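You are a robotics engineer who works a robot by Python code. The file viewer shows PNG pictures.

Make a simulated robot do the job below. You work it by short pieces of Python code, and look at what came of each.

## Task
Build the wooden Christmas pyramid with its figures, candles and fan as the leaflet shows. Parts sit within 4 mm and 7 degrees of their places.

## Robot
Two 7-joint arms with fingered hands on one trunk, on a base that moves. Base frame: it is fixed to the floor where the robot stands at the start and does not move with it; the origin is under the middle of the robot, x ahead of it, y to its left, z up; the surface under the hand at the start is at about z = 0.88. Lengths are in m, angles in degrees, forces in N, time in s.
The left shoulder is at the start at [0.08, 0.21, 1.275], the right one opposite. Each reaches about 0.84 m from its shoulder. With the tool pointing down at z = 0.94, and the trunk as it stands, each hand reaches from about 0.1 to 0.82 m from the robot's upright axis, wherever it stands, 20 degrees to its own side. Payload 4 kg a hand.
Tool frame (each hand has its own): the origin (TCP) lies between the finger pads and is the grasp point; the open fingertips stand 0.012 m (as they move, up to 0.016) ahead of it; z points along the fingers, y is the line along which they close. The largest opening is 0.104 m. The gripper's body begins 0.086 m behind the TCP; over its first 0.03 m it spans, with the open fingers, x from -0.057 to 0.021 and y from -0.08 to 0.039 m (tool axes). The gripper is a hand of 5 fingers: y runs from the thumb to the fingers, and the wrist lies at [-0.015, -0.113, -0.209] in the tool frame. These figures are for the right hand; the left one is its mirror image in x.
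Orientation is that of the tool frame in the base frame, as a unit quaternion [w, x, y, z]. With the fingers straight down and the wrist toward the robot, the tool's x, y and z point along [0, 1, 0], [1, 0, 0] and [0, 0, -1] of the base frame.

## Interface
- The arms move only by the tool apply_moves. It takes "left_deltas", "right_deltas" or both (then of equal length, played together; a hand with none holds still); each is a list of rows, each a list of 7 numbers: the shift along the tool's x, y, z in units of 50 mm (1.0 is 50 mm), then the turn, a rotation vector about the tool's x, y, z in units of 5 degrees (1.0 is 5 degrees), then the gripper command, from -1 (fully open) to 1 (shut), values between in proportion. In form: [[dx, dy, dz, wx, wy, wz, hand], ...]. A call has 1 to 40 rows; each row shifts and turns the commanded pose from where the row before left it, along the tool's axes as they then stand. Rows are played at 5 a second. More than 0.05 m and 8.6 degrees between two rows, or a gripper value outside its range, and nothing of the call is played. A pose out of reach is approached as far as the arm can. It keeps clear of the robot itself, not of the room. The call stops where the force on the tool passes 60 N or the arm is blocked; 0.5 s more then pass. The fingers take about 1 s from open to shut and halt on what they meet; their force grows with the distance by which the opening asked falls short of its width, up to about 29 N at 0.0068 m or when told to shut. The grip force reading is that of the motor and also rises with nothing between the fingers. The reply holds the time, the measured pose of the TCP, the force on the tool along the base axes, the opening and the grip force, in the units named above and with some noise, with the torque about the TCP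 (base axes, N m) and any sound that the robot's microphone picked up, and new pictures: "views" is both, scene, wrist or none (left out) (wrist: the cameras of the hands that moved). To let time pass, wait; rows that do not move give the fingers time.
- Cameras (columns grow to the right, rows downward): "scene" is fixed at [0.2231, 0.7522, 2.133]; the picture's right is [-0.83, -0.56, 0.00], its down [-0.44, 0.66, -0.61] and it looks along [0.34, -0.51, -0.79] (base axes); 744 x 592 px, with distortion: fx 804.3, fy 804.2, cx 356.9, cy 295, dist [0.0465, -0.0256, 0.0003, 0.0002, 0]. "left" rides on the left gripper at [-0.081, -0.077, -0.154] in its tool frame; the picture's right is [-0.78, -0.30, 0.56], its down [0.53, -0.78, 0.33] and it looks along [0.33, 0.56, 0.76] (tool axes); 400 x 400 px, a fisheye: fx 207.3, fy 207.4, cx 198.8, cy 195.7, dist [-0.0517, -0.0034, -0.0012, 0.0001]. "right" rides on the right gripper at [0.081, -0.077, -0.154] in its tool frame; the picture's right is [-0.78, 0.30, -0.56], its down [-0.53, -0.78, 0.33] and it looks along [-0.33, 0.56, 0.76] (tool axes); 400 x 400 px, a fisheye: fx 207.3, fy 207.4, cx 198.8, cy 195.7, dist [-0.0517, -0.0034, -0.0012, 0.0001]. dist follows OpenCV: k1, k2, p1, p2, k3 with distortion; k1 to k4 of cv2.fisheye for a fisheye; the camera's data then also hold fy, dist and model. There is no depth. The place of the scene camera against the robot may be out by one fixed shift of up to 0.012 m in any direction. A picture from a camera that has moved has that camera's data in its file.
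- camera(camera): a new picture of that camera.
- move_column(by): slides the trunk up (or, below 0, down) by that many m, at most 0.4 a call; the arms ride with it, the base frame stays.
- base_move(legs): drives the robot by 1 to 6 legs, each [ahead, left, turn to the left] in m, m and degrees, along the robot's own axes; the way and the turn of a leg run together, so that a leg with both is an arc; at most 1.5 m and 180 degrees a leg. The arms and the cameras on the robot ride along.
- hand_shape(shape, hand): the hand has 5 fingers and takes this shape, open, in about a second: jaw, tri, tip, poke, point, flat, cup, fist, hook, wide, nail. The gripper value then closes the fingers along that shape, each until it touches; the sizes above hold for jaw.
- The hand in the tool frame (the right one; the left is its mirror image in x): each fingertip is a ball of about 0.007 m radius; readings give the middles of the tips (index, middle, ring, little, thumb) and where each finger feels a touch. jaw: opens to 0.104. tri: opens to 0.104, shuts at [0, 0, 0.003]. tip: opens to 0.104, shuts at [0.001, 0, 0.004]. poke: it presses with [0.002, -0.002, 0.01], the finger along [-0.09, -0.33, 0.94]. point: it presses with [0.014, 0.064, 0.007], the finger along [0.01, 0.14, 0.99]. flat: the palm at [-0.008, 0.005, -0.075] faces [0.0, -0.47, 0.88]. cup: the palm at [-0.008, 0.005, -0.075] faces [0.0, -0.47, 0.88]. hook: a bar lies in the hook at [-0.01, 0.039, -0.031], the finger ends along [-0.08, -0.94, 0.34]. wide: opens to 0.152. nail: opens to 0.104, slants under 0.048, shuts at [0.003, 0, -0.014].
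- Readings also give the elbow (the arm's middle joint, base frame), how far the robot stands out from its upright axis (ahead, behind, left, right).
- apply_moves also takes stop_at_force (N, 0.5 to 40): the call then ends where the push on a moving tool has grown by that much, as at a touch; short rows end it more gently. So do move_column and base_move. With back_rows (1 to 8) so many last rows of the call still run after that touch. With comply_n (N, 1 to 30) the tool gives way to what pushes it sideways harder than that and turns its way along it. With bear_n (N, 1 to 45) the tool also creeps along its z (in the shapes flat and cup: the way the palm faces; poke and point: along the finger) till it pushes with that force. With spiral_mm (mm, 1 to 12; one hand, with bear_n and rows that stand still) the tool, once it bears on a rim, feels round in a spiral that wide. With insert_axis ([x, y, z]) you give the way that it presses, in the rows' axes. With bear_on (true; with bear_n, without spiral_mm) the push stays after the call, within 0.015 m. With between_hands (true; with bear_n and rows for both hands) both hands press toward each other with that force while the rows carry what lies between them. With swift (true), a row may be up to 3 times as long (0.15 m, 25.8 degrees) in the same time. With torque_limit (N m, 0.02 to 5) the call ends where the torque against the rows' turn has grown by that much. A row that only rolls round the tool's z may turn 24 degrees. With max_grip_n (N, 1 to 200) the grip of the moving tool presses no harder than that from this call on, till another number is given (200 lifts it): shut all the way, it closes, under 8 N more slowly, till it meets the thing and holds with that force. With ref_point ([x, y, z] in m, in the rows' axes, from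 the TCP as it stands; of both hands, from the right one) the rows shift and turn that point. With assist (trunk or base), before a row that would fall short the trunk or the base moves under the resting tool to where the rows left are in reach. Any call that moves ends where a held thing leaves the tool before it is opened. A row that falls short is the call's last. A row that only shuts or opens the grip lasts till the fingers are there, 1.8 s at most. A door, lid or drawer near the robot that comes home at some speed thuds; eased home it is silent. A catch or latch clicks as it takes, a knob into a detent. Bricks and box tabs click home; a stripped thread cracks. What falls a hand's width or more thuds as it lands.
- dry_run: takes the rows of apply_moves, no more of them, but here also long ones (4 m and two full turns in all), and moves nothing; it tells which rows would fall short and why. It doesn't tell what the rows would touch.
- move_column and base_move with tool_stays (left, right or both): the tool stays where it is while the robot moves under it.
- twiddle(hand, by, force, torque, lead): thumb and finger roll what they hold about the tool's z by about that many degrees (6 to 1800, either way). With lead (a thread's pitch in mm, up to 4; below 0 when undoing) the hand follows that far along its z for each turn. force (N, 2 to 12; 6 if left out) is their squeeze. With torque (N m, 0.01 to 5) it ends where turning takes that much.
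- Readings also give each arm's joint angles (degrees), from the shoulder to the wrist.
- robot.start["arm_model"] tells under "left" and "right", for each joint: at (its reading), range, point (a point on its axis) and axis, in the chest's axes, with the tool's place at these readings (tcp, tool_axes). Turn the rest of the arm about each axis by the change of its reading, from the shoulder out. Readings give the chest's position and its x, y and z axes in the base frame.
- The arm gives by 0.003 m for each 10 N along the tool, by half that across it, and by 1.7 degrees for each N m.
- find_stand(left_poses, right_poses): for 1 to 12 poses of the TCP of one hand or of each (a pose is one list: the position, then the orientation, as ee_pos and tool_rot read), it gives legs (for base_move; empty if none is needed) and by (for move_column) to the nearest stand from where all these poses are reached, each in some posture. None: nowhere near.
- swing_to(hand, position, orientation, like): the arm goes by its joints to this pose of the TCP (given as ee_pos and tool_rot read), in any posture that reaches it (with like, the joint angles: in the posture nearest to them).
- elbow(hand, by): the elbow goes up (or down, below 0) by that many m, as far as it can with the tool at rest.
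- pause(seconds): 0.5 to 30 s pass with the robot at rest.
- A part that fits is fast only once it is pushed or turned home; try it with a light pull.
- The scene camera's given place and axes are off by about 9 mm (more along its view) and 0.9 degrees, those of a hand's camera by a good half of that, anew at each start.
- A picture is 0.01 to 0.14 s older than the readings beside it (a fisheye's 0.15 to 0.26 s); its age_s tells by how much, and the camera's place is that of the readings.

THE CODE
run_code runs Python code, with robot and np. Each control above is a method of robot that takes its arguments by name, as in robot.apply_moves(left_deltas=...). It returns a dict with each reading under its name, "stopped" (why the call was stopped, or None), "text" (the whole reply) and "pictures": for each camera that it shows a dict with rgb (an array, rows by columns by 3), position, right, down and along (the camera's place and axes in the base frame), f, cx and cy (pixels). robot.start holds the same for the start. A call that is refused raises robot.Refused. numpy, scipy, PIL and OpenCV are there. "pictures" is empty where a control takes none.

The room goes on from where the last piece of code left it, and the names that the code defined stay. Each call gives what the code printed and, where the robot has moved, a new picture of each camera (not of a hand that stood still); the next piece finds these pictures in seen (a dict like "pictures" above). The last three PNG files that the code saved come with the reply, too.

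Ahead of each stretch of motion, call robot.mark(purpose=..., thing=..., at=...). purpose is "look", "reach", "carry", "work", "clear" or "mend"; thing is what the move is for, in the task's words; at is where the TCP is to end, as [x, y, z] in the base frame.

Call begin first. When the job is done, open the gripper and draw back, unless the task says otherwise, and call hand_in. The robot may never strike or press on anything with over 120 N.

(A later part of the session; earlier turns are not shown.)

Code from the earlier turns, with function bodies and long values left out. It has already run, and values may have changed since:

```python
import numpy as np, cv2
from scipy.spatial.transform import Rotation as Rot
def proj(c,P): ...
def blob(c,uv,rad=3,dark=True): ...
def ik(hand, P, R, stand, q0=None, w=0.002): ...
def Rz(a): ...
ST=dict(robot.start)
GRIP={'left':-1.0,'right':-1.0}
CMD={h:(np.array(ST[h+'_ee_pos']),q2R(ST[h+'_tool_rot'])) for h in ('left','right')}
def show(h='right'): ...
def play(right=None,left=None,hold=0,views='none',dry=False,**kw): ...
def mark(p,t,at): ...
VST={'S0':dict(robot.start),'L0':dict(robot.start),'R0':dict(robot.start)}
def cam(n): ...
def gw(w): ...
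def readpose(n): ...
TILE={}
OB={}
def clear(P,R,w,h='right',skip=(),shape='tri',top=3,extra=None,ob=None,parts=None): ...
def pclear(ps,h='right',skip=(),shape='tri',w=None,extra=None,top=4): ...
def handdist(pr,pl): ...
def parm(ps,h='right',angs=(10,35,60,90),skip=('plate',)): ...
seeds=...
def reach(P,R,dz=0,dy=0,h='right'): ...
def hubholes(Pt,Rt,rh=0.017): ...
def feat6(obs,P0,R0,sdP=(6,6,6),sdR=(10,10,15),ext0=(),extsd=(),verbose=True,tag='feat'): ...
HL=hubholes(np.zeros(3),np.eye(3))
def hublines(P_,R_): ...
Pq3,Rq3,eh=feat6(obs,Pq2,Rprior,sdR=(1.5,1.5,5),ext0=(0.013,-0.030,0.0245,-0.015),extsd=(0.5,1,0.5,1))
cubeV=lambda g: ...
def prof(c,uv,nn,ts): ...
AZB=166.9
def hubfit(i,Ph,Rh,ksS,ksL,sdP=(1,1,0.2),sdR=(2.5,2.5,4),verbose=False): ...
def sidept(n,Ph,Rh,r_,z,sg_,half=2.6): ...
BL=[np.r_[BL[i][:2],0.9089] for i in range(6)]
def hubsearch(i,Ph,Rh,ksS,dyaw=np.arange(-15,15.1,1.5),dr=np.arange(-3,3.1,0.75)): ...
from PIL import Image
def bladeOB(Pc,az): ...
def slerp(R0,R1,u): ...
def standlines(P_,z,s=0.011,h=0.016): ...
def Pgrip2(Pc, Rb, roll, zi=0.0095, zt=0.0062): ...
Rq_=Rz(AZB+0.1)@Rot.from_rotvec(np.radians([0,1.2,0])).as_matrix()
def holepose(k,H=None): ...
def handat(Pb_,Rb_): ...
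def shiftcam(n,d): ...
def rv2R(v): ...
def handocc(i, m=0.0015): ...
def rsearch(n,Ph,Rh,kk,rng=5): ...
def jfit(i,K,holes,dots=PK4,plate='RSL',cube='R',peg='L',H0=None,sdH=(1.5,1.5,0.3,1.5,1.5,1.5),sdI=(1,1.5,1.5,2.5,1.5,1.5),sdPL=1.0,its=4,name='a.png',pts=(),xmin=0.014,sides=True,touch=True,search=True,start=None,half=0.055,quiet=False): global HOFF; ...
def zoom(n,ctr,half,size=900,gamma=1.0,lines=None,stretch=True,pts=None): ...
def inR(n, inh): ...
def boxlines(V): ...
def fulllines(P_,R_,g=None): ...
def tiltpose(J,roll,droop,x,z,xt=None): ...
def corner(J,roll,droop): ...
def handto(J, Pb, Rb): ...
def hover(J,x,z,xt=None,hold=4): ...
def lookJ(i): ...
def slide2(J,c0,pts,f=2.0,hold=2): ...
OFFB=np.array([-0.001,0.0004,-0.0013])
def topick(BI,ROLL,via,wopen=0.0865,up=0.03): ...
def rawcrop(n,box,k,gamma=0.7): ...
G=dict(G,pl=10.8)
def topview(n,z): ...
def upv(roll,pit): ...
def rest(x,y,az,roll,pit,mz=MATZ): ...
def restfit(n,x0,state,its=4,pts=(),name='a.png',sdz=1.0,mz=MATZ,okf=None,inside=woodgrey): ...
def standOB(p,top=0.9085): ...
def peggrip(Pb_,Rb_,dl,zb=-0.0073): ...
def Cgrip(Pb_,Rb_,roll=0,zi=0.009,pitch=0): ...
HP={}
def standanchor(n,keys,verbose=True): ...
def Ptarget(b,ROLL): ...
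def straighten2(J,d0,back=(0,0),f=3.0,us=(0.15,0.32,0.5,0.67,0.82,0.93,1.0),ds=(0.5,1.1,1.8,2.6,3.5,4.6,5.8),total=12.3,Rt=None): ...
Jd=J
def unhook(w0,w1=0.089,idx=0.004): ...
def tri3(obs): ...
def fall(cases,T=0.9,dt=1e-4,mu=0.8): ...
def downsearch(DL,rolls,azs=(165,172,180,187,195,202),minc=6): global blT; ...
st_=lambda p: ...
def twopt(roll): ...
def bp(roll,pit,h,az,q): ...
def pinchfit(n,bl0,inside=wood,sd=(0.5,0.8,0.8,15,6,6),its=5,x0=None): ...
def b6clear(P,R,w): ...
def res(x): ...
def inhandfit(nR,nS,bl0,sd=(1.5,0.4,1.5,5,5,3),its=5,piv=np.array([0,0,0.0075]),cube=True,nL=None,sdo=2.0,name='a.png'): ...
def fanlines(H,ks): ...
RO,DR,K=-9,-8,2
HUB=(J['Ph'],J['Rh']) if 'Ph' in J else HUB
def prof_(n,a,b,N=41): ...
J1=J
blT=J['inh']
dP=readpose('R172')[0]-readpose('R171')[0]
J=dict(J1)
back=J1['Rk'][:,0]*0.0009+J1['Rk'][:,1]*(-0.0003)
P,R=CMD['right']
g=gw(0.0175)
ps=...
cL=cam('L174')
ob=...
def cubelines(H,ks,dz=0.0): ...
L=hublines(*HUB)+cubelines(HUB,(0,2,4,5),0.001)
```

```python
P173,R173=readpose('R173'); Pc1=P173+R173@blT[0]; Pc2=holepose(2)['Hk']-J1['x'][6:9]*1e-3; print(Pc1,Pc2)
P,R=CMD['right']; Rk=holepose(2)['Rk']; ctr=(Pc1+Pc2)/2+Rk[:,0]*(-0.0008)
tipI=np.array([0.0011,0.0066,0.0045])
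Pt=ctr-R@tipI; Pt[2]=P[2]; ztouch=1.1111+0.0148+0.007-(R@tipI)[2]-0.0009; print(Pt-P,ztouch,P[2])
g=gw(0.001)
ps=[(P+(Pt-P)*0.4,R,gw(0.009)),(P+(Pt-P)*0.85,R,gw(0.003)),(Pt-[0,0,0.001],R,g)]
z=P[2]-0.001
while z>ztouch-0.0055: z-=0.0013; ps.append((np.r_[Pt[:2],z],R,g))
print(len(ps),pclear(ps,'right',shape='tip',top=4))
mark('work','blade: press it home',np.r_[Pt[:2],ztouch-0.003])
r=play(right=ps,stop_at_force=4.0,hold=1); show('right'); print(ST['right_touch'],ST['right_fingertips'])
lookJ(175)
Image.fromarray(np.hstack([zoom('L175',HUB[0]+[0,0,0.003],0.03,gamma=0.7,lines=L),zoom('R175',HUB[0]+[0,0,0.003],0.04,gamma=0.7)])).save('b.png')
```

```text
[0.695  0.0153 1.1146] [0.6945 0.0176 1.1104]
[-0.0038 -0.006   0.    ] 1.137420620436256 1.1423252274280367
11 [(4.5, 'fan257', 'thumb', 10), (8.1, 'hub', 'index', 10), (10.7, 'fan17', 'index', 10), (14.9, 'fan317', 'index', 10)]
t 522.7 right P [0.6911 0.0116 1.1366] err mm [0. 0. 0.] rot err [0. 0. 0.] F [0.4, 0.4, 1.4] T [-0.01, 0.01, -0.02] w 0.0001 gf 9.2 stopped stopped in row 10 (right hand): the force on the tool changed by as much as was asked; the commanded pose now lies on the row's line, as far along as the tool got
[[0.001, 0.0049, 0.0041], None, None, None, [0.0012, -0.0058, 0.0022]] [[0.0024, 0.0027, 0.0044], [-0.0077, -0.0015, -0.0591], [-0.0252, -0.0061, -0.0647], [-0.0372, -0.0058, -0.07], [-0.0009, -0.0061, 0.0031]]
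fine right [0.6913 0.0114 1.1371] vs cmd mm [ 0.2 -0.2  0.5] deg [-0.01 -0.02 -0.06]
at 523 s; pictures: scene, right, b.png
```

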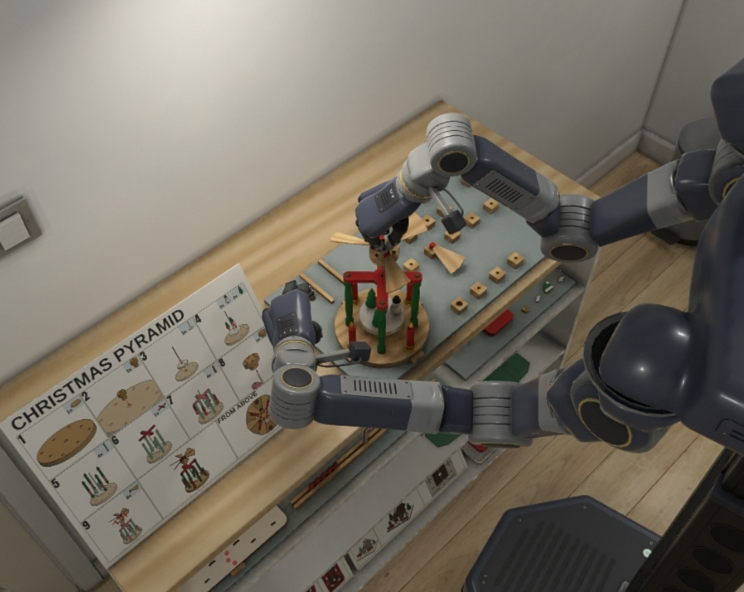

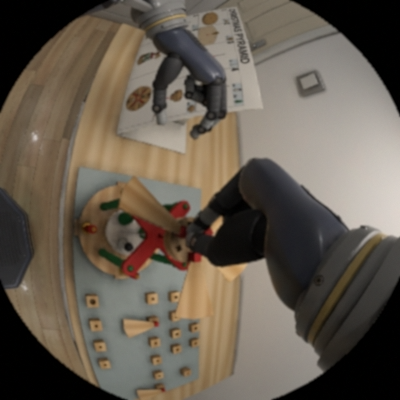

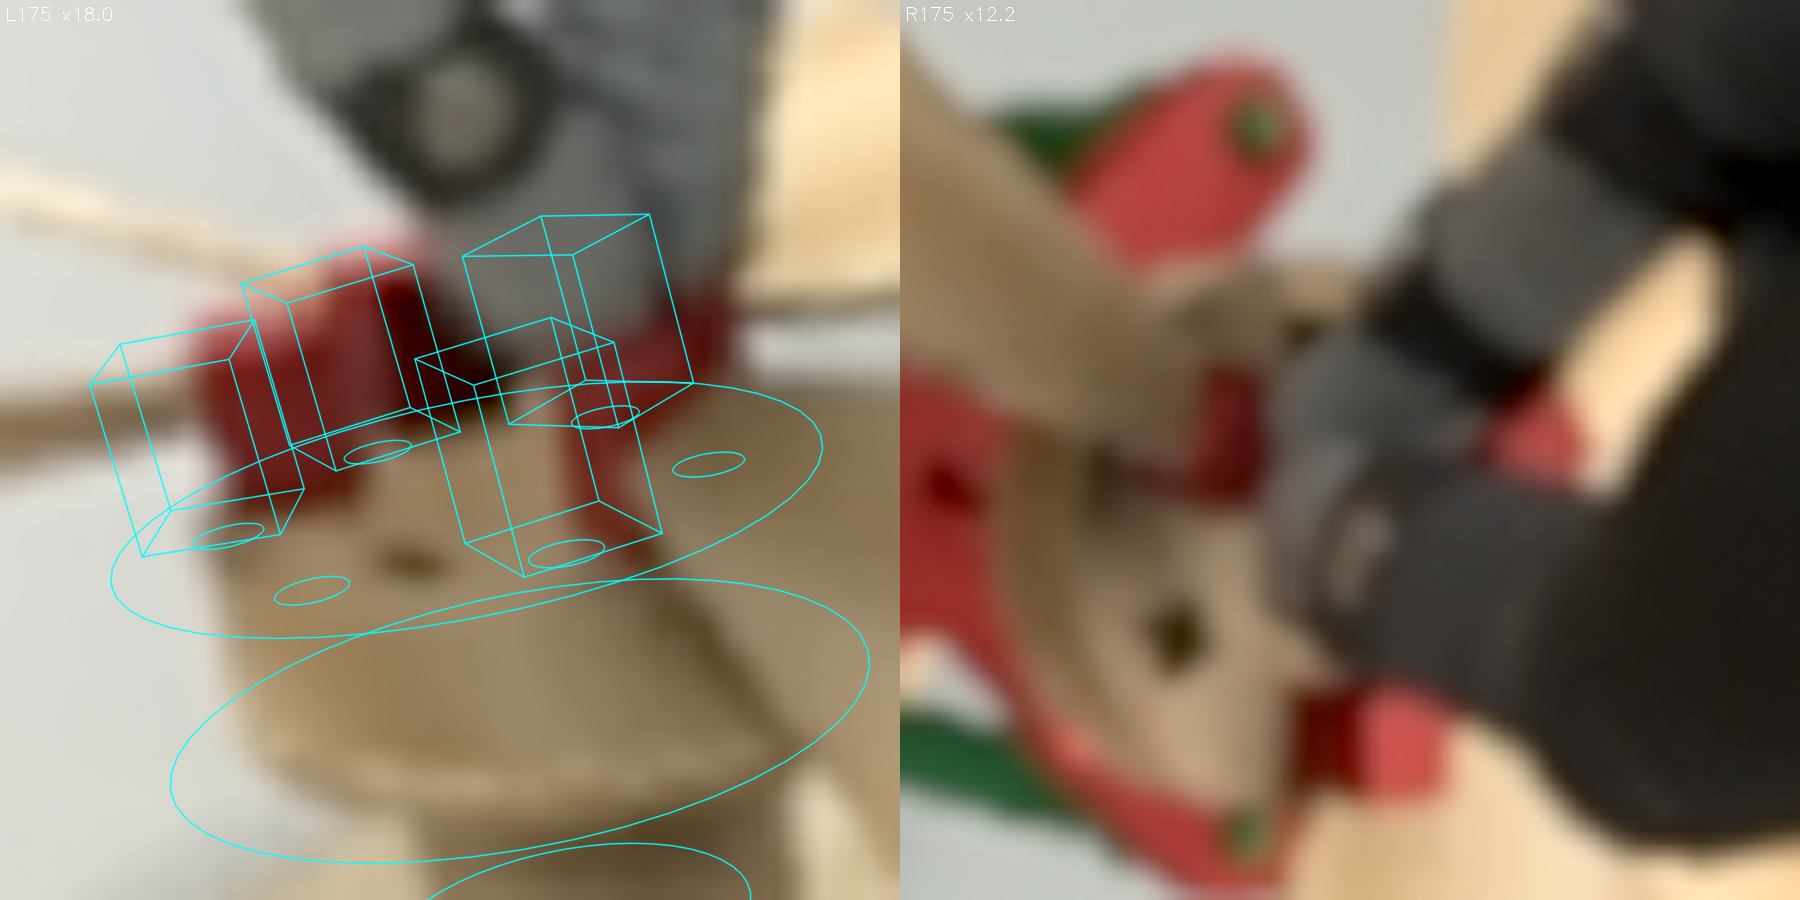

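```python
Image.fromarray(np.hstack([zoom('S175',HUB[0],0.10,gamma=0.8),zoom('L175',HUB[0],0.10,gamma=0.7)])).save('a.png')
```

```text
at 523 s; pictures: a.png
```

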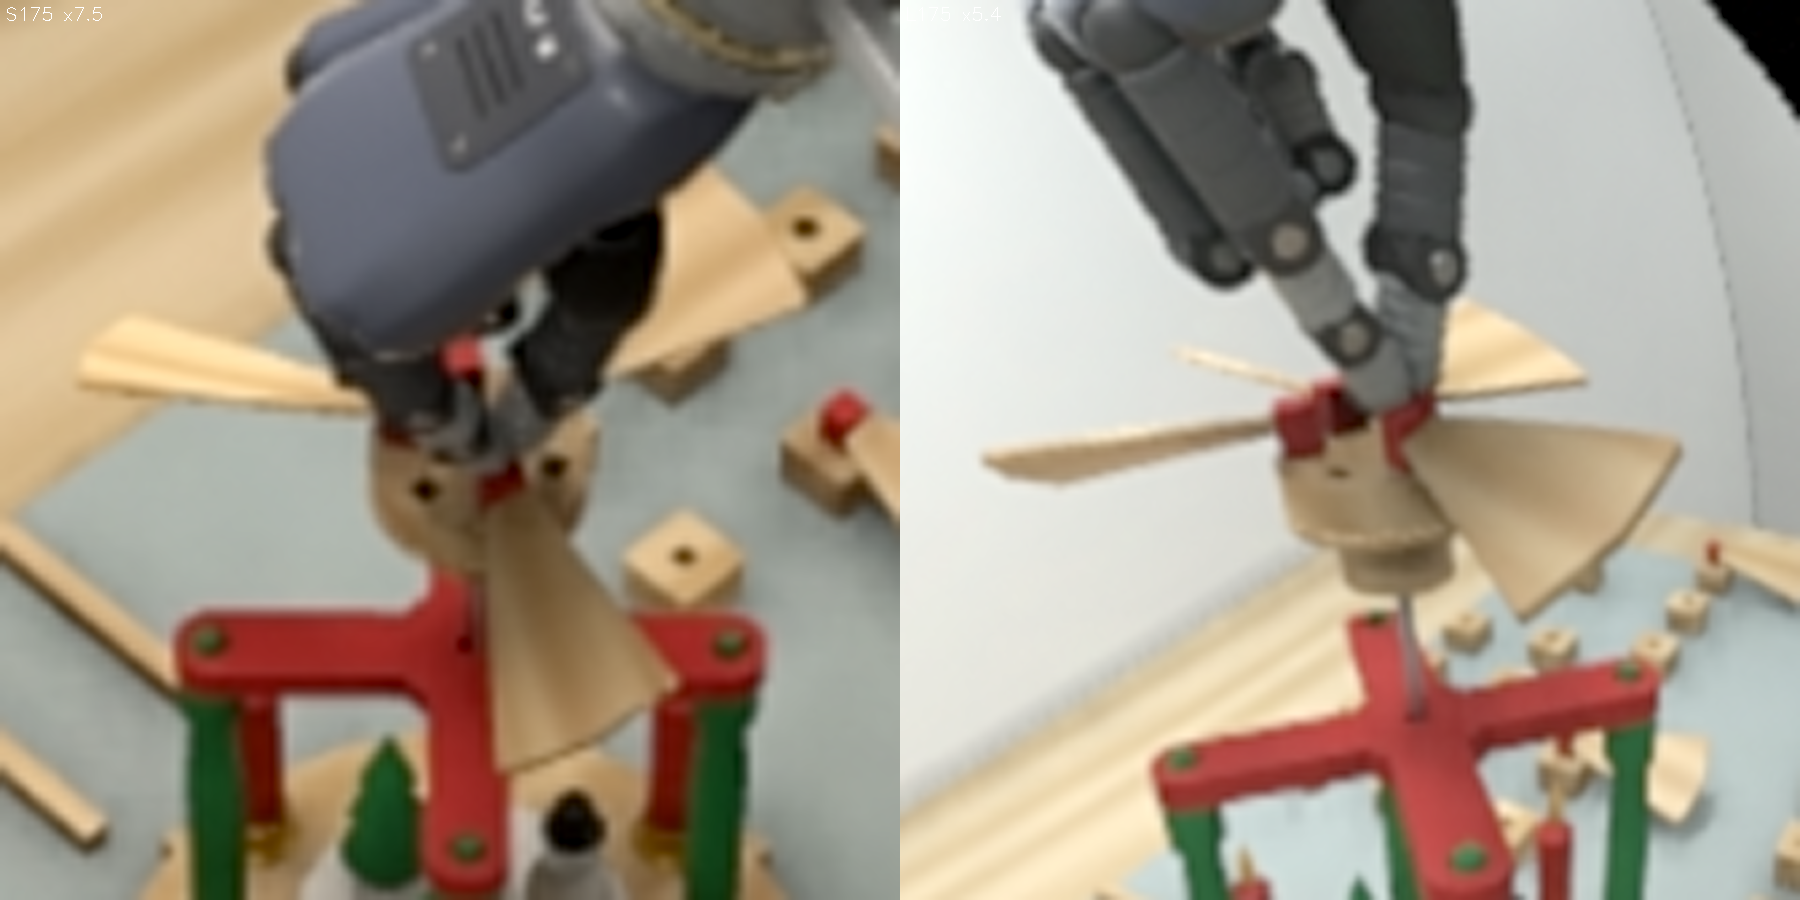

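```python
TS_,TL_=TILE['S175'],TILE['L175']; cS,cL=cam('S175'),cam('L175')
def hubfit2(i,H0,uS_,uL_,sides=((0.0249,-0.004,-1),(0.0249,-0.008,-1),(0.0249,-0.012,-1),(0.0133,-0.024,-1),(0.0133,-0.028,-1),(0.0133,-0.028,1)),extra=()):
    cS,cL=cam('S%d'%i),cam('L%d'%i)
    ob=[('S%d'%i,'pt',blob(cS,u,2.4),HL[k],0.2) for k,u in uS_.items()]+[('L%d'%i,'pt',blob(cL,u,2.4),HL[k],0.35) for k,u in uL_.items()]+list(extra)
    H=feat6(ob,*H0,sdP=(4,4,0.2),sdR=(4,4,4),verbose=False)[:2]
    for it in range(3):
        ob2=ob+[('L%d'%i,'side',sidept('L%d'%i,*H,r_,z,sg),r_,0.25) for r_,z,sg in sides]
        H=feat6(ob2,*H0,sdP=(4,4,0.2),sdR=(4,4,4),verbose=it==2)[:2]
    return H
zoom('L175',HUB[0],0.10); TL_=TILE['L175']
H3=hubfit2(175,HUB,{1:TS_(427,489),3:TS_(553,466)},{1:TL_(439,472)})
L=hublines(*H3)+cubelines(H3,(0,2,4,5),0.0)
Image.fromarray(np.hstack([zoom('L175',H3[0]+[0,0,0.003],0.03,gamma=0.7,lines=L),zoom('S175',H3[0]+[0,0,0.003],0.03,gamma=0.7,lines=L)])).save('b.png')
```

```text
feat [0.6995 0.0023 1.1111] shift [-5.17 -3.73  0.02] yaw 15.5 tilt [-3.53  1.43] ext [] sd [0.21 0.35 0.2  1.73 1.08 0.83] res [ 0.7 -0.3  3.5  0.4 -0.8  0.2 -1.3 -2.1 -2.2  1.6  0.3  0.1]
at 523 s; pictures: b.png
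```

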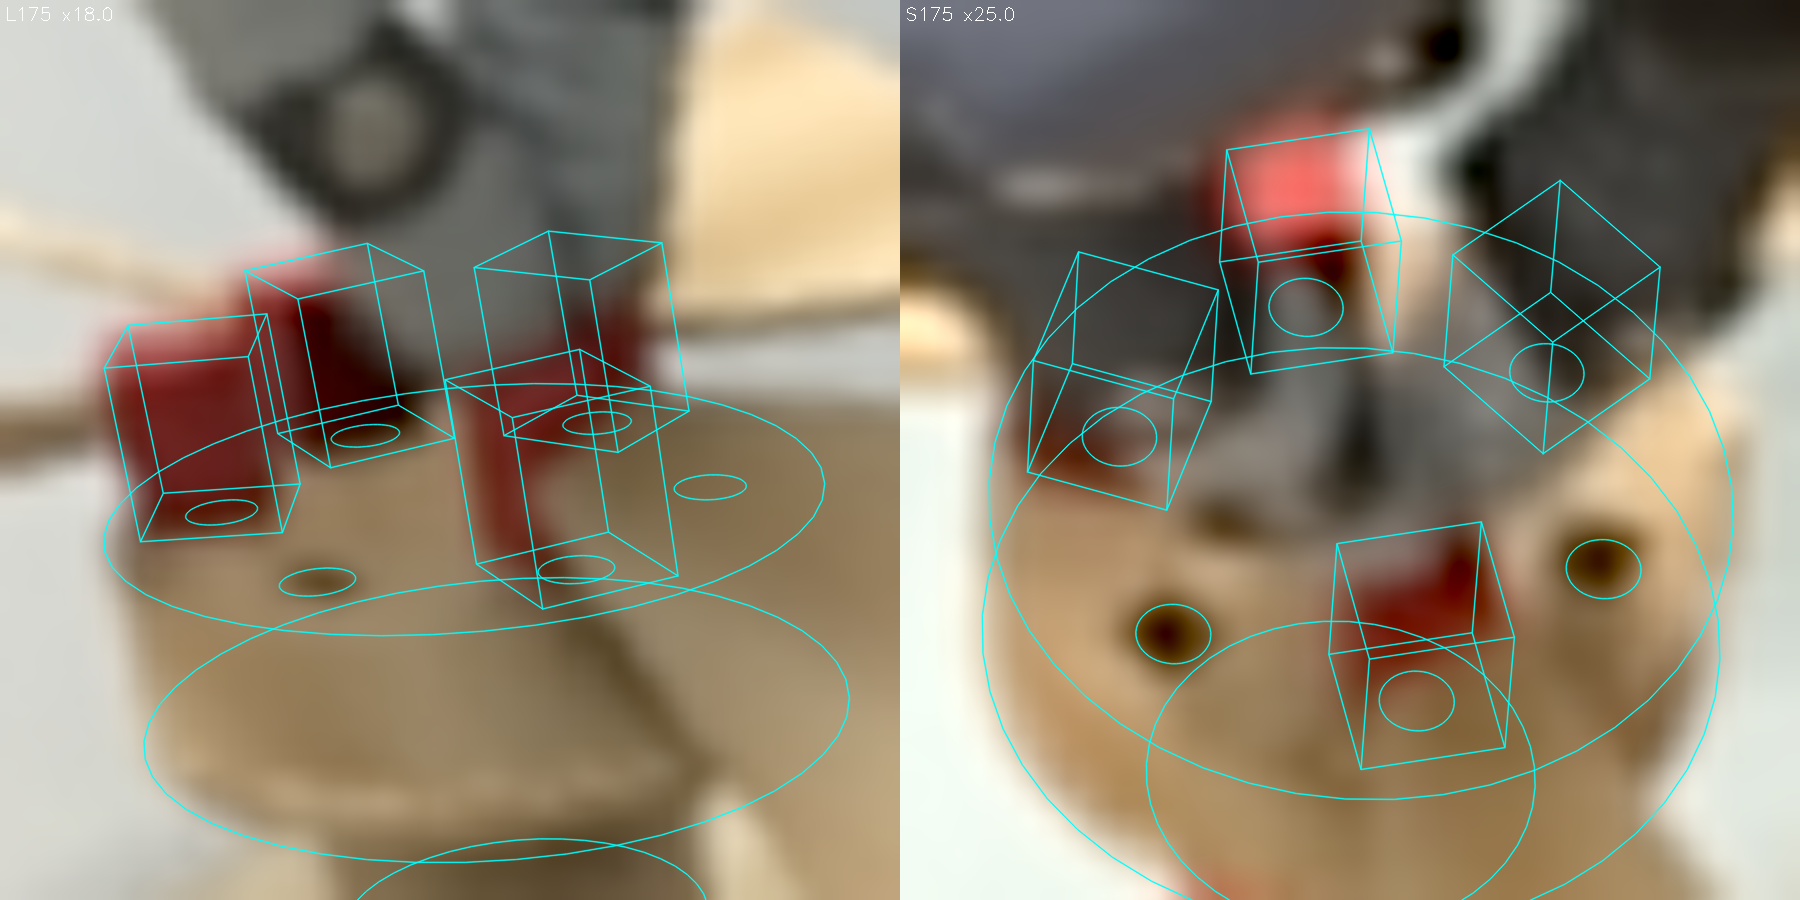

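```python
for k,v in list(globals().items()):
    if isinstance(v,dict) and 'inh' in v:
        b=v['inh']; print(k,(b[0]*1e3).round(1),np.degrees(Rot.from_matrix(b[1].T).as_euler('ZYX')).round(1),'hole',v['Hk'].round(3))
for n in sorted([k for k in VST if k[0]=='R' and k[1:].isdigit() and 118<=int(k[1:])<=146],key=lambda s:int(s[1:])):
    s=VST[n]; print(n,round(s['t']),np.round(s['right_ee_pos'],3),s['right_gripper_width'],s['right_gripper_force'],[t_ for t_ in (s.get('right_touch') or []) if t_],[s['right_fingertips'][i] for i in (0,4)])
print(Rq_,OFFB,BL,AZB)
```

```text
J [ 1.5 -0.2 10.6] [   1.7   12.8 -174.8] hole [0.693 0.018 1.111]
J0 [ 1.6  0.2 10.7] [   1.7   13.  -173.2] hole [0.693 0.018 1.111]
J1 [ 1.5 -0.2 10.6] [   1.7   12.8 -174.8] hole [0.693 0.018 1.111]
J129 [ 4.3 31.5  8.2] [-91.2  24.4 179.5] hole [ 0.716 -0.004  1.11 ]
Jb [ 1.5 -0.2 10.6] [   1.7   12.8 -174.8] hole [0.693 0.018 1.111]
Jp [ 4.2 31.4  8.1] [ -89.6   23.5 -179.9] hole [ 0.714 -0.004  1.11 ]
Ja [ 6.6 30.4  7.2] [-82.6  23.4 170.5] hole [ 0.7   -0.009  1.111]
Jc [ 6.5 30.3  7.1] [-82.5  21.4 170.1] hole [ 0.7   -0.009  1.111]
Jd [ 6.6 30.1  7.2] [-82.3  21.3 169.9] hole [ 0.698 -0.006  1.111]
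R118 365 [0.723 0.015 1.136] 0.0048 9.1 [[0.0017, 0.0063, 0.0044], [0.0003, -0.0044, 0.0025]] [[0.0011, 0.0101, 0.0039], [0.0001, -0.0088, 0.0033]]
R119 366 [0.722 0.01  1.137] 0.0048 9.2 [[0.0013, 0.0066, 0.0047], [0.0, -0.004, 0.0035]] [[0.0011, 0.0101, 0.0039], [0.0001, -0.0088, 0.0033]]
R120 369 [0.719 0.006 1.132] 0.0048 9.2 [[0.001, 0.0062, 0.004], [0.0002, -0.004, 0.0031]] [[0.0011, 0.0101, 0.0039], [0.0001, -0.0088, 0.0033]]
R121 372 [0.721 0.015 1.125] 0.0048 8.9 [[0.0019, 0.0061, 0.0047], [0.0001, -0.0039, 0.003]] [[0.0011, 0.0101, 0.0039], [0.0001, -0.0088, 0.0033]]
R122 372 [0.721 0.015 1.125] 0.0048 8.9 [[0.0019, 0.0061, 0.0047], [0.0001, -0.0039, 0.003]] [[0.0011, 0.0101, 0.0039], [0.0001, -0.0088, 0.0033]]
R123 375 [0.72  0.013 1.164] 0.0201 0.0 [[0.0019, 0.0061, 0.0047], [0.0001, -0.0039, 0.003]] [[-0.0005, 0.0183, 0.0038], [0.0005, -0.0185, 0.0026]]
R124 377 [0.716 0.031 1.137] 0.023 0.1 [[0.0019, 0.0061, 0.0047], [0.0001, -0.0039, 0.003]] [[-0.0005, 0.0183, 0.0038], [0.0005, -0.0185, 0.0026]]
R125 382 [ 0.673 -0.259  0.947] 0.0955 0.0 [[0.0019, 0.0061, 0.0047], [0.0001, -0.0039, 0.003]] [[0.0003, 0.0536, 0.0036], [-0.0001, -0.0543, 0.0034]]
R126 384 [ 0.671 -0.256  0.918] 0.0896 0.1 [[0.0019, 0.0061, 0.0047], [0.0001, -0.0039, 0.003]] [[0.0001, 0.0511, 0.0042], [0.0005, -0.0527, 0.0032]]
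R127 386 [ 0.673 -0.256  0.919] 0.0879 7.4 [[0.0002, 0.0396, 0.0028], [0.0014, -0.039, 0.0029]] [[-0.0003, 0.0453, 0.0053], [0.0005, -0.0454, 0.0046]]
R128 388 [ 0.671 -0.258  0.978] 0.0773 9.2 [[0.0003, 0.0382, 0.0039], [0.0009, -0.0402, 0.0027]] [[0.0, 0.0428, 0.0039], [0.0002, -0.0466, 0.0037]]
R129 396 [ 0.738 -0.022  1.148] 0.0796 8.7 [[-0.0002, 0.0392, 0.0036], [0.0009, -0.0402, 0.0018]] [[0.0, 0.0428, 0.0039], [-0.0003, -0.0446, 0.0037]]
R130 398 [ 0.74  -0.027  1.138] 0.0787 9.2 [[-0.0002, 0.0395, 0.0042], [0.0008, -0.04, 0.0031]] [[0.0, 0.0428, 0.0039], [-0.0002, -0.045, 0.0036]]
R131 400 [ 0.735 -0.028  1.134] 0.0787 9.1 [[0.0008, 0.0403, 0.0044], [0.0016, -0.04, 0.0027]] [[0.0, 0.0428, 0.0039], [-0.0002, -0.045, 0.0036]]
R132 402 [ 0.741 -0.026  1.123] 0.0787 8.9 [[-0.0003, 0.0401, 0.0047], [0.0016, -0.04, 0.0023]] [[0.0, 0.0428, 0.0039], [-0.0002, -0.045, 0.0036]]
R133 409 [ 0.656 -0.316  0.92 ] 0.0907 0.0 [[-0.0003, 0.0401, 0.0047], [0.0016, -0.04, 0.0023]] [[0.0006, 0.052, 0.0046], [-0.0002, -0.0522, 0.0031]]
R134 411 [ 0.659 -0.316  0.918] 0.0783 7.6 [[-0.0001, 0.0397, 0.0049], [0.0011, -0.038, 0.0045]] [[0.0004, 0.0434, 0.0041], [0.0, -0.0439, 0.0044]]
R135 413 [ 0.659 -0.315  0.94 ] 0.03 0.0 [[-0.0001, 0.0397, 0.0049], [0.0011, -0.038, 0.0045]] [[-0.0004, 0.0221, 0.0038], [0.0004, -0.0246, 0.0029]]
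R136 413 [ 0.659 -0.315  0.94 ] 0.03 0.0 [[-0.0001, 0.0397, 0.0049], [0.0011, -0.038, 0.0045]] [[-0.0004, 0.0221, 0.0038], [0.0004, -0.0246, 0.0029]]
R137 416 [ 0.645 -0.374  0.918] 0.0902 0.0 [[-0.0001, 0.0397, 0.0049], [0.0011, -0.038, 0.0045]] [[-0.0002, 0.0513, 0.0042], [0.0003, -0.0524, 0.0024]]
R138 419 [ 0.646 -0.376  0.916] 0.0765 9.2 [[0.0005, 0.0383, 0.0049], [0.0009, -0.0384, 0.0013]] [[0.0004, 0.0437, 0.0046], [-0.0005, -0.0436, 0.0029]]
R139 422 [ 0.645 -0.376  0.962] 0.0697 9.0 [[0.0008, 0.0371, -0.0003], [-0.0002, -0.038, -0.0152]] [[-0.0005, 0.0411, 0.0051], [-0.0005, -0.0389, 0.0026]]
R140 422 [ 0.645 -0.376  0.962] 0.0697 9.0 [[0.0008, 0.0371, -0.0003], [-0.0002, -0.038, -0.0152]] [[-0.0005, 0.0411, 0.0051], [-0.0005, -0.0389, 0.0026]]
R141 427 [ 0.697 -0.038  1.142] 0.0695 9.1 [[0.0015, 0.0368, 0.0002], [0.0004, -0.0382, -0.0152]] [[-0.0005, 0.0411, 0.0051], [-0.0005, -0.0389, 0.0026]]
R142 429 [ 0.701 -0.04   1.136] 0.0689 8.8 [[0.0007, 0.0368, 0.0001], [0.0001, -0.0381, -0.0165]] [[-0.0005, 0.0411, 0.0051], [-0.0001, -0.0377, 0.0035]]
R143 431 [ 0.701 -0.038  1.133] 0.0689 8.6 [[0.0015, 0.037, -0.0001], [0.0005, -0.0385, -0.0158]] [[-0.0005, 0.0411, 0.0051], [-0.0001, -0.0377, 0.0035]]
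R144 432 [ 0.699 -0.037  1.131] 0.0688 8.5 [[0.0008, 0.038, -0.0003], [0.0004, -0.0377, -0.0164]] [[-0.0005, 0.0411, 0.0051], [-0.0001, -0.0377, 0.0035]]
R145 435 [ 0.704 -0.041  1.117] 0.0688 8.9 [[0.0019, 0.0396, 0.0011], [0.0009, -0.0371, -0.0155]] [[-0.0005, 0.0411, 0.0051], [-0.0001, -0.0377, 0.0035]]
R146 442 [ 0.692 -0.311  0.929] 0.0184 0.0 [[0.0019, 0.0396, 0.0011], [0.0009, -0.0371, -0.0155]] [[-0.0004, 0.0165, 0.0045], [-0.0002, -0.0174, 0.0032]]
[[-0.9742 -0.225  -0.0204]
 [ 0.2249 -0.9744  0.0047]
 [-0.0209  0.      0.9998]] [-0.001   0.0004 -0.0013] [array([ 0.7324, -0.1493,  0.9089]), array([ 0.7192, -0.2077,  0.9089]), array([ 0.7059, -0.266 ,  0.9089]), array([ 0.6927, -0.3243,  0.9089]), array([ 0.6795, -0.3826,  0.9089]), array([ 0.6662, -0.4409,  0.9089])] 166.9
at 523 s; pictures: none, as the robot has not moved
```

```python
blS=Jd['inh']; print(((np.array([[0.0008,0.038,-0.0003],[0.0004,-0.0377,-0.0164],[-0.0005,0.0411,0.0051],[-0.0001,-0.0377,0.0035]])-blS[0])@blS[1]*1e3).round(1))
print(ST['stands out'],ST['trunk travel left (down, up)'],ST['robot x, y, heading'])
def rollgrip(dro,bl=blS):
    # the stable grip, with the hand turned by dro about the line through its two touches
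    a=np.array([0.0008,0.038,-0.0003]); b=np.array([0.0004,-0.0377,-0.0164]); u=(a-b)/np.linalg.norm(a-b); dR=Rot.from_rotvec(-np.radians(dro)*u).as_matrix()
    return (a+dR@(bl[0]-a),dR@bl[1])
for dro in (0,10,20,35,45):
    blT=rollgrip(dro); h=holepose(1); P_,R_=handat(h['Hk'],h['Rk']); print('dro',dro,np.degrees(Rot.from_matrix(blT[1].T).as_euler('ZYX')).round(0),'wrist',(P_+R_@[-0.015,-0.113,-0.209]).round(3),'left',min(handdist([(P_,R_,gw(0.07))],[CMD['left']])))
    for st in ((0.162,0,0,1.355),(0.162,0,0,1.45),(0.2,0.15,0,1.355),(0.2,0.15,0,1.45),(0.24,0.3,0,1.40),(0.24,0.3,-15,1.40),(0.28,0.45,-15,1.40),(0.28,0.45,-30,1.40)):
        best=None
        for q0 in seeds:
            q,e1,e2,m=ik('right',P_,R_,st,q0)
            if e1<0.0005 and e2<0.2 and (best is None or m>best[0]): best=(round(m),q.round(0))
        print('    ',st,best)
```

```text
[[ -6.7   1.3  10.2]
 [ 70.1  11.1  12.8]
 [-11.    3.7   6.3]
 [ 65.6  18.1  -5.3]]
[0.632, 0.27, 0.398, 0.285] [-0.732, 0.108] [0.1611, 0.0014, 0.0]
dro 0 [-82.  21. 170.] wrist [0.787 0.197 1.287] left 33
     (0.162, 0, 0, 1.355) None
     (0.162, 0, 0, 1.45) None
     (0.2, 0.15, 0, 1.355) (0, array([ -40.,   85.,  101.,   26., -140., -115.,   95.]))
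     (0.2, 0.15, 0, 1.45) (0, array([ -32.,   73.,   81.,   10., -113., -115.,  106.]))
     (0.24, 0.3, 0, 1.4) (18, array([ -44.,   70.,   83.,   61., -121.,  -97.,   70.]))
     (0.24, 0.3, -15, 1.4) (12, array([ -47.,   73.,   77.,   39., -119., -103.,   78.]))
     (0.28, 0.45, -15, 1.4) (26, array([ -40.,   65.,   73.,   59., -113.,  -89.,   58.]))
     (0.28, 0.45, -30, 1.4) (20, array([ -43.,   70.,   65.,   36., -110.,  -95.,   67.]))
dro 10 [-83.  11. 170.] wrist [0.758 0.201 1.294] left 36
     (0.162, 0, 0, 1.355) None
     (0.162, 0, 0, 1.45) None
     (0.2, 0.15, 0, 1.355) (5, array([ -48.,   81.,   83.,   39., -124., -110.,   94.]))
     (0.2, 0.15, 0, 1.45) (9, array([ -44.,   71.,   81.,   30., -114., -106.,  104.]))
     (0.24, 0.3, 0, 1.4) (24, array([ -50.,   68.,   82.,   70., -117.,  -91.,   73.]))
     (0.24, 0.3, -15, 1.4) (19, array([ -54.,   71.,   77.,   51., -116.,  -96.,   81.]))
     (0.28, 0.45, -15, 1.4) (32, array([ -46.,   63.,   74.,   69., -108.,  -83.,   60.]))
     (0.28, 0.45, -30, 1.4) (28, array([ -50.,   67.,   66.,   49., -107.,  -87.,   69.]))
dro 20 [-83.   1. 170.] wrist [0.728 0.206 1.295] left 39
     (0.162, 0, 0, 1.355) None
     (0.162, 0, 0, 1.45) None
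     (0.2, 0.15, 0, 1.355) (12, array([ -55.,   78.,   80.,   50., -122., -103.,   98.]))
     (0.2, 0.15, 0, 1.45) (16, array([ -52.,   69.,   80.,   42., -114.,  -99.,  107.]))
     (0.24, 0.3, 0, 1.4) (30, array([ -56.,   65.,   81.,   78., -112.,  -85.,   78.]))
     (0.24, 0.3, -15, 1.4) (25, array([ -60.,   68.,   76.,   61., -112.,  -90.,   84.]))
     (0.28, 0.45, -15, 1.4) (38, array([ -50.,   60.,   74.,   78., -102.,  -77.,   63.]))
     (0.28, 0.45, -30, 1.4) (34, array([ -55.,   63.,   67.,   60., -102.,  -81.,   71.]))
dro 35 [-84. -14. 170.] wrist [0.684 0.212 1.288] left 41
     (0.162, 0, 0, 1.355) None
     (0.162, 0, 0, 1.45) None
     (0.2, 0.15, 0, 1.355) (20, array([ -64.,   73.,   76.,   62., -118.,  -95.,  105.]))
     (0.2, 0.15, 0, 1.45) (23, array([ -62.,   63.,   77.,   54., -110.,  -92.,  115.]))
     (0.24, 0.3, 0, 1.4) (36, array([ -64.,   58.,   81.,   88., -104.,  -79.,   86.]))
     (0.24, 0.3, -15, 1.4) (32, array([ -68.,   60.,   73.,   73., -104.,  -83.,   91.]))
     (0.28, 0.45, -15, 1.4) (45, array([-57.,  53.,  74.,  89., -91., -70.,  70.]))
     (0.28, 0.45, -30, 1.4) (41, array([-62.,  55.,  65.,  74., -91., -74.,  76.]))
dro 45 [-84. -24. 170.] wrist [0.656 0.216 1.277] left 19
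     (0.162, 0, 0, 1.355) None
     (0.162, 0, 0, 1.45) None
     (0.2, 0.15, 0, 1.355) (24, array([ -69.,   67.,   72.,   68., -114.,  -91.,  111.]))
     (0.2, 0.15, 0, 1.45) (27, array([ -67.,   58.,   74.,   60., -106.,  -88.,  121.]))
     (0.24, 0.3, 0, 1.4) (38, array([-69.,  52.,  80.,  93., -98., -76.,  93.]))
     (0.24, 0.3, -15, 1.4) (35, array([-72.,  53.,  69.,  79., -97., -80.,  98.]))
     (0.28, 0.45, -15, 1.4) (46, array([-61.,  45.,  73.,  95., -82., -68.,  76.]))
     (0.28, 0.45, -30, 1.4) (43, array([-64.,  47.,  60.,  80., -82., -72.,  82.]))
at 523 s; pictures: none, as the robot has not moved
```

```python
OB['fan137']=bladeOB(holepose(2)['Hk'],135.5)
def turngrip(bl,dyaw):
    # turn the hand about the thumb's touch, round the blade's z
    b=np.array([0.0004,-0.0377,-0.0164]); dR=Rot.from_rotvec(-np.radians(dyaw)*bl[1][:,2]).as_matrix(); return (b+dR@(bl[0]-b),dR@bl[1])
blP=turngrip(blS,1.6); print(((np.array([[0.0008,0.038,-0.0003],[0.0004,-0.0377,-0.0164],[-0.0005,0.0411,0.0051],[-0.0001,-0.0377,0.0035]])-blP[0])@blP[1]*1e3).round(1))
blT=blP; Pb6=HP['b6']+[0.0015,0.0015,0.0]; offA=np.array([0,0.0025,0])
Pg,Rg=handat(Pb6,Rq_); print(Pg,clear(Pg,Rg,0.089,shape='tip',top=4,skip=('blade6',)),reach(Pg,Rg))
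h=holepose(3); P_,R_=handat(h['Hk'],h['Rk']); print(clear(P_,R_,0.069,shape='tip',top=5),reach(P_,R_),min(handdist([(P_,R_,gw(0.07))],[CMD['left']])))
OB['fan197']=bladeOB(holepose(3)['Hk'],195.5)
for dro in (0,5,10,15,20):
    blT=turngrip(rollgrip(dro),1.6); P_,R_=handat(HP['b2']+[0.001,0,0],Rq_); print(dro,clear(P_,R_,0.089,shape='tip',top=4,skip=('blade2',)),parm([(P_,R_,0)],'right'))
fan197=OB.pop('fan197'); blT=blP
```

```text
[[ -6.4  -0.8  10.2]
 [ 70.1  11.1  12.8]
 [-10.8   1.4   6.3]
 [ 65.4  18.   -5.3]]
[ 0.6335 -0.4408  0.9114] [(0.8, 'table', 'thumb'), (35.6, 'blade5', 'index'), (80.4, 'near', 'camera'), (86.8, 'blade4', 'index')] (np.float64(58.4245401496173), array([ 19.0773,   3.6911,  16.1473,  88.5755,  14.1785, -42.1872, -47.3325]))
[(-3.1, 'fan137', 'index'), (-0.8, 'fan257', 'index'), (0.3, 'hub', 'index'), (5.9, 'fan317', 'index'), (8.6, 'fan17', 'index')] (np.float64(32.34284340304697), array([-60.9715,  32.4671,  33.5986, 104.6243, -31.9277, -82.6572, -20.1404])) 122
0 [(0.8, 'table', 'thumb'), (21.0, 'far', 'index'), (26.9, 'near', 'thumb'), (36.0, 'st_b1', 'index')] (115, 'fan197', 10, 0)
5 [(0.1, 'table', 'thumb'), (21.0, 'far', 'index'), (26.9, 'near', 'thumb'), (37.5, 'st_b1', 'index')] (125, 'fan257', 90, 0)
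10 [(-0.3, 'table', 'thumb'), (21.0, 'far', 'index'), (26.8, 'near', 'thumb'), (38.7, 'st_b1', 'index')] (136, 'fan257', 90, 0)
15 [(-0.7, 'table', 'thumb'), (21.0, 'far', 'index'), (26.6, 'near', 'thumb'), (38.2, 'blade3', 'ring')] (139, 'near', 10, 0)
20 [(-0.8, 'table', 'thumb'), (21.0, 'far', 'index'), (26.4, 'near', 'thumb'), (35.2, 'blade3', 'ring')] (138, 'near', 10, 0)
at 523 s; pictures: none, as the robot has not moved
```

```python
blT=(blP[0]+blP[1].T[2]*0.0+blP[1]@np.array([0,0,-0.0023]),blP[1]); blP2=blT
Pg,Rg=handat(Pb6,Rq_); Pg=Pg-offA; print(Pg,clear(Pg+offA,Rg,0.086,shape='tip',top=3,skip=('blade6',)))
P,R=CMD['right']; g=GRIP['right']
ps=[(P+[0,0,0.0015],R,g),(P+[0,0,0.005],R,g),(P+[0,-0.001,0.012],R,gw(0.004)),(P+[-0.001,-0.004,0.022],slerp(R,Rg,0.02),gw(0.012))]
mark('clear','blade',ps[-1][0])
r=play(right=ps,hold=4); show('right')
lookJ(176)
H3=hubsearch(176,*H3,[1,3],dyaw=np.arange(-4,4.1,1.0),dr=np.arange(-6,6.1,0.75))
H3=hubfit2(176,H3,{k:proj(cam('S176'),hubholes(*H3)[k])[0] for k in (1,3)},{})
L=hublines(*H3)+cubelines(H3,(0,2,4,5),0.0)
Image.fromarray(np.hstack([zoom('L176',H3[0]+[0,0,0.003],0.03,gamma=0.7,lines=L),zoom('S176',H3[0]+[0,0,0.003],0.03,gamma=0.7,lines=L)])).save('b.png')
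```

```text
[ 0.6334 -0.4433  0.9137] [(3.4, 'table', 'thumb'), (36.9, 'blade5', 'index'), (82.6, 'near', 'camera')]
t 524.5 right P [0.6905 0.0084 1.1578] err mm [ 0.2  1.  -1.3] rot err [-0.31  0.19 -0.25] F [0.4, 0.2, 0.1] T [-0.01, -0.01, 0.02] w 0.0132 gf 0.1 stopped None
fine right [0.6907 0.0074 1.1577] vs cmd mm [ 0.4  0.1 -1.4] deg [-0.39  0.14 -0.16]
feat [0.7028 0.0043 1.1111] shift [-0.45 -0.31  0.01] yaw 16.2 tilt [-0.67  0.89] ext [] sd [0.22 0.44 0.2  2.7  1.61 0.99] res [-0.1 -0.   1.   0.1  0.6 -1.8 -2.1  0.4  1.6  0.8]
at 525 s; pictures: scene, right, b.png
```

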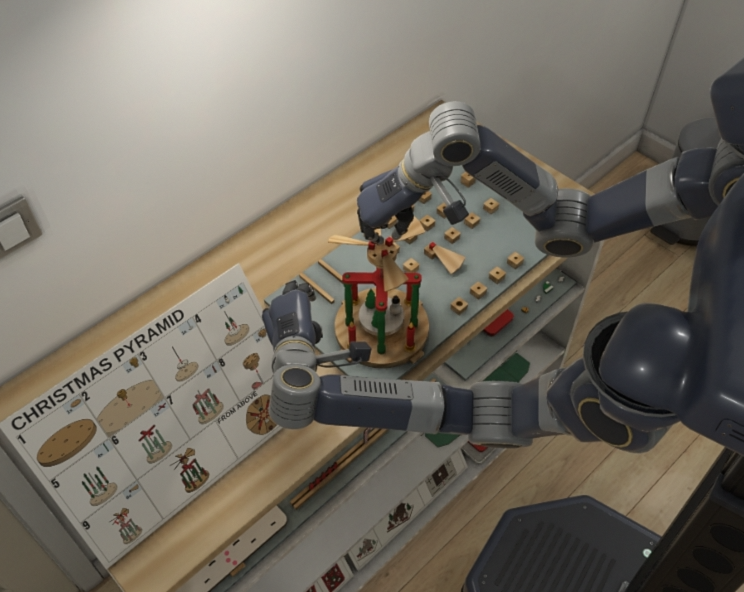

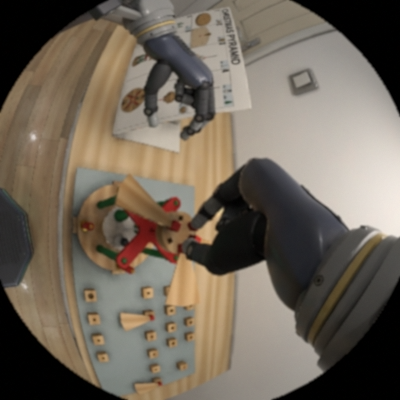

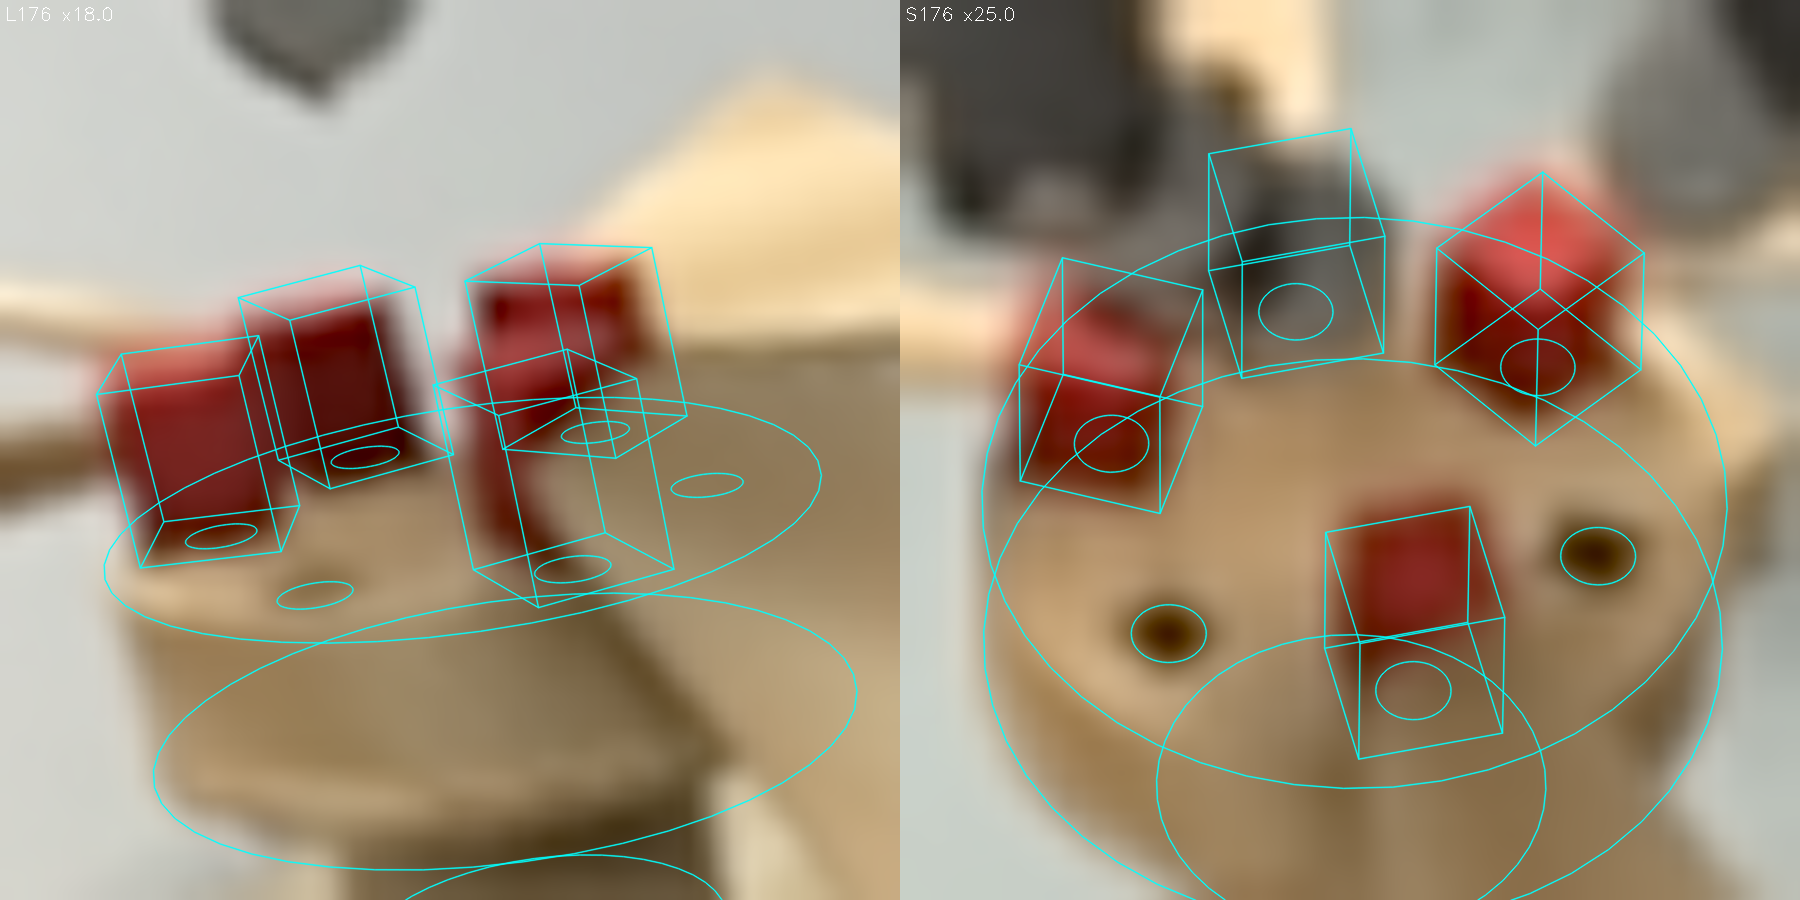

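```python
zoom('L176',H3[0]+[0,0,0.003],0.03); TL_=TILE['L176']; cL=cam('L176')
def edgept(n,u,dirv,half=2.5):
    c=cam(n); dirv=np.array(dirv,float)/np.linalg.norm(dirv); ts=np.linspace(-half,half,27); p=prof(c,u,dirv,ts); ci,co=p[:4].mean(0),p[-4:].mean(0); dv=ci-co; al=(p-co)@dv/(dv@dv); return u+dirv*(ts[0]+np.trapezoid(np.clip(al,-0.1,1.1),ts))
print(eh)
ex=[('L176','ring',edgept('L176',TL_(*u),d),(0.0249,eh[3],-1),0.3) for u,d in (((230,818),(-0.3,1)),((290,835),(-0.1,1)),((450,835),(0.1,1)),((580,815),(0.2,1)))]
H4=hubfit2(176,H3,{k:proj(cam('S176'),hubholes(*H3)[k])[0] for k in (1,3)},{1:TL_(318,580)},extra=ex)
# same with the earlier picture, where three cubes were seated
L=hublines(*H4)+cubelines(H4,(0,2,4,5),0.0)
Image.fromarray(np.hstack([zoom('L176',H4[0]+[0,0,0.003],0.03,gamma=0.7,lines=L),zoom('S176',H4[0]+[0,0,0.003],0.03,gamma=0.7,lines=L)])).save('b.png')
```

```text
[ 0.0133 -0.0301  0.025  -0.0147]
feat [0.7024 0.0053 1.1112] shift [-0.36  0.97  0.03] yaw 18.1 tilt [ 3.07 -6.18] ext [] sd [0.19 0.4  0.2  1.31 0.86 1.03] res [ 0.6 -1.1  0.7  0.4 -0.2 -2.  -1.5  4.  -1.4 -1.3 -1.3 -2.7 -2.6  0.5  0.6 -0.5]
at 525 s; pictures: b.png
```

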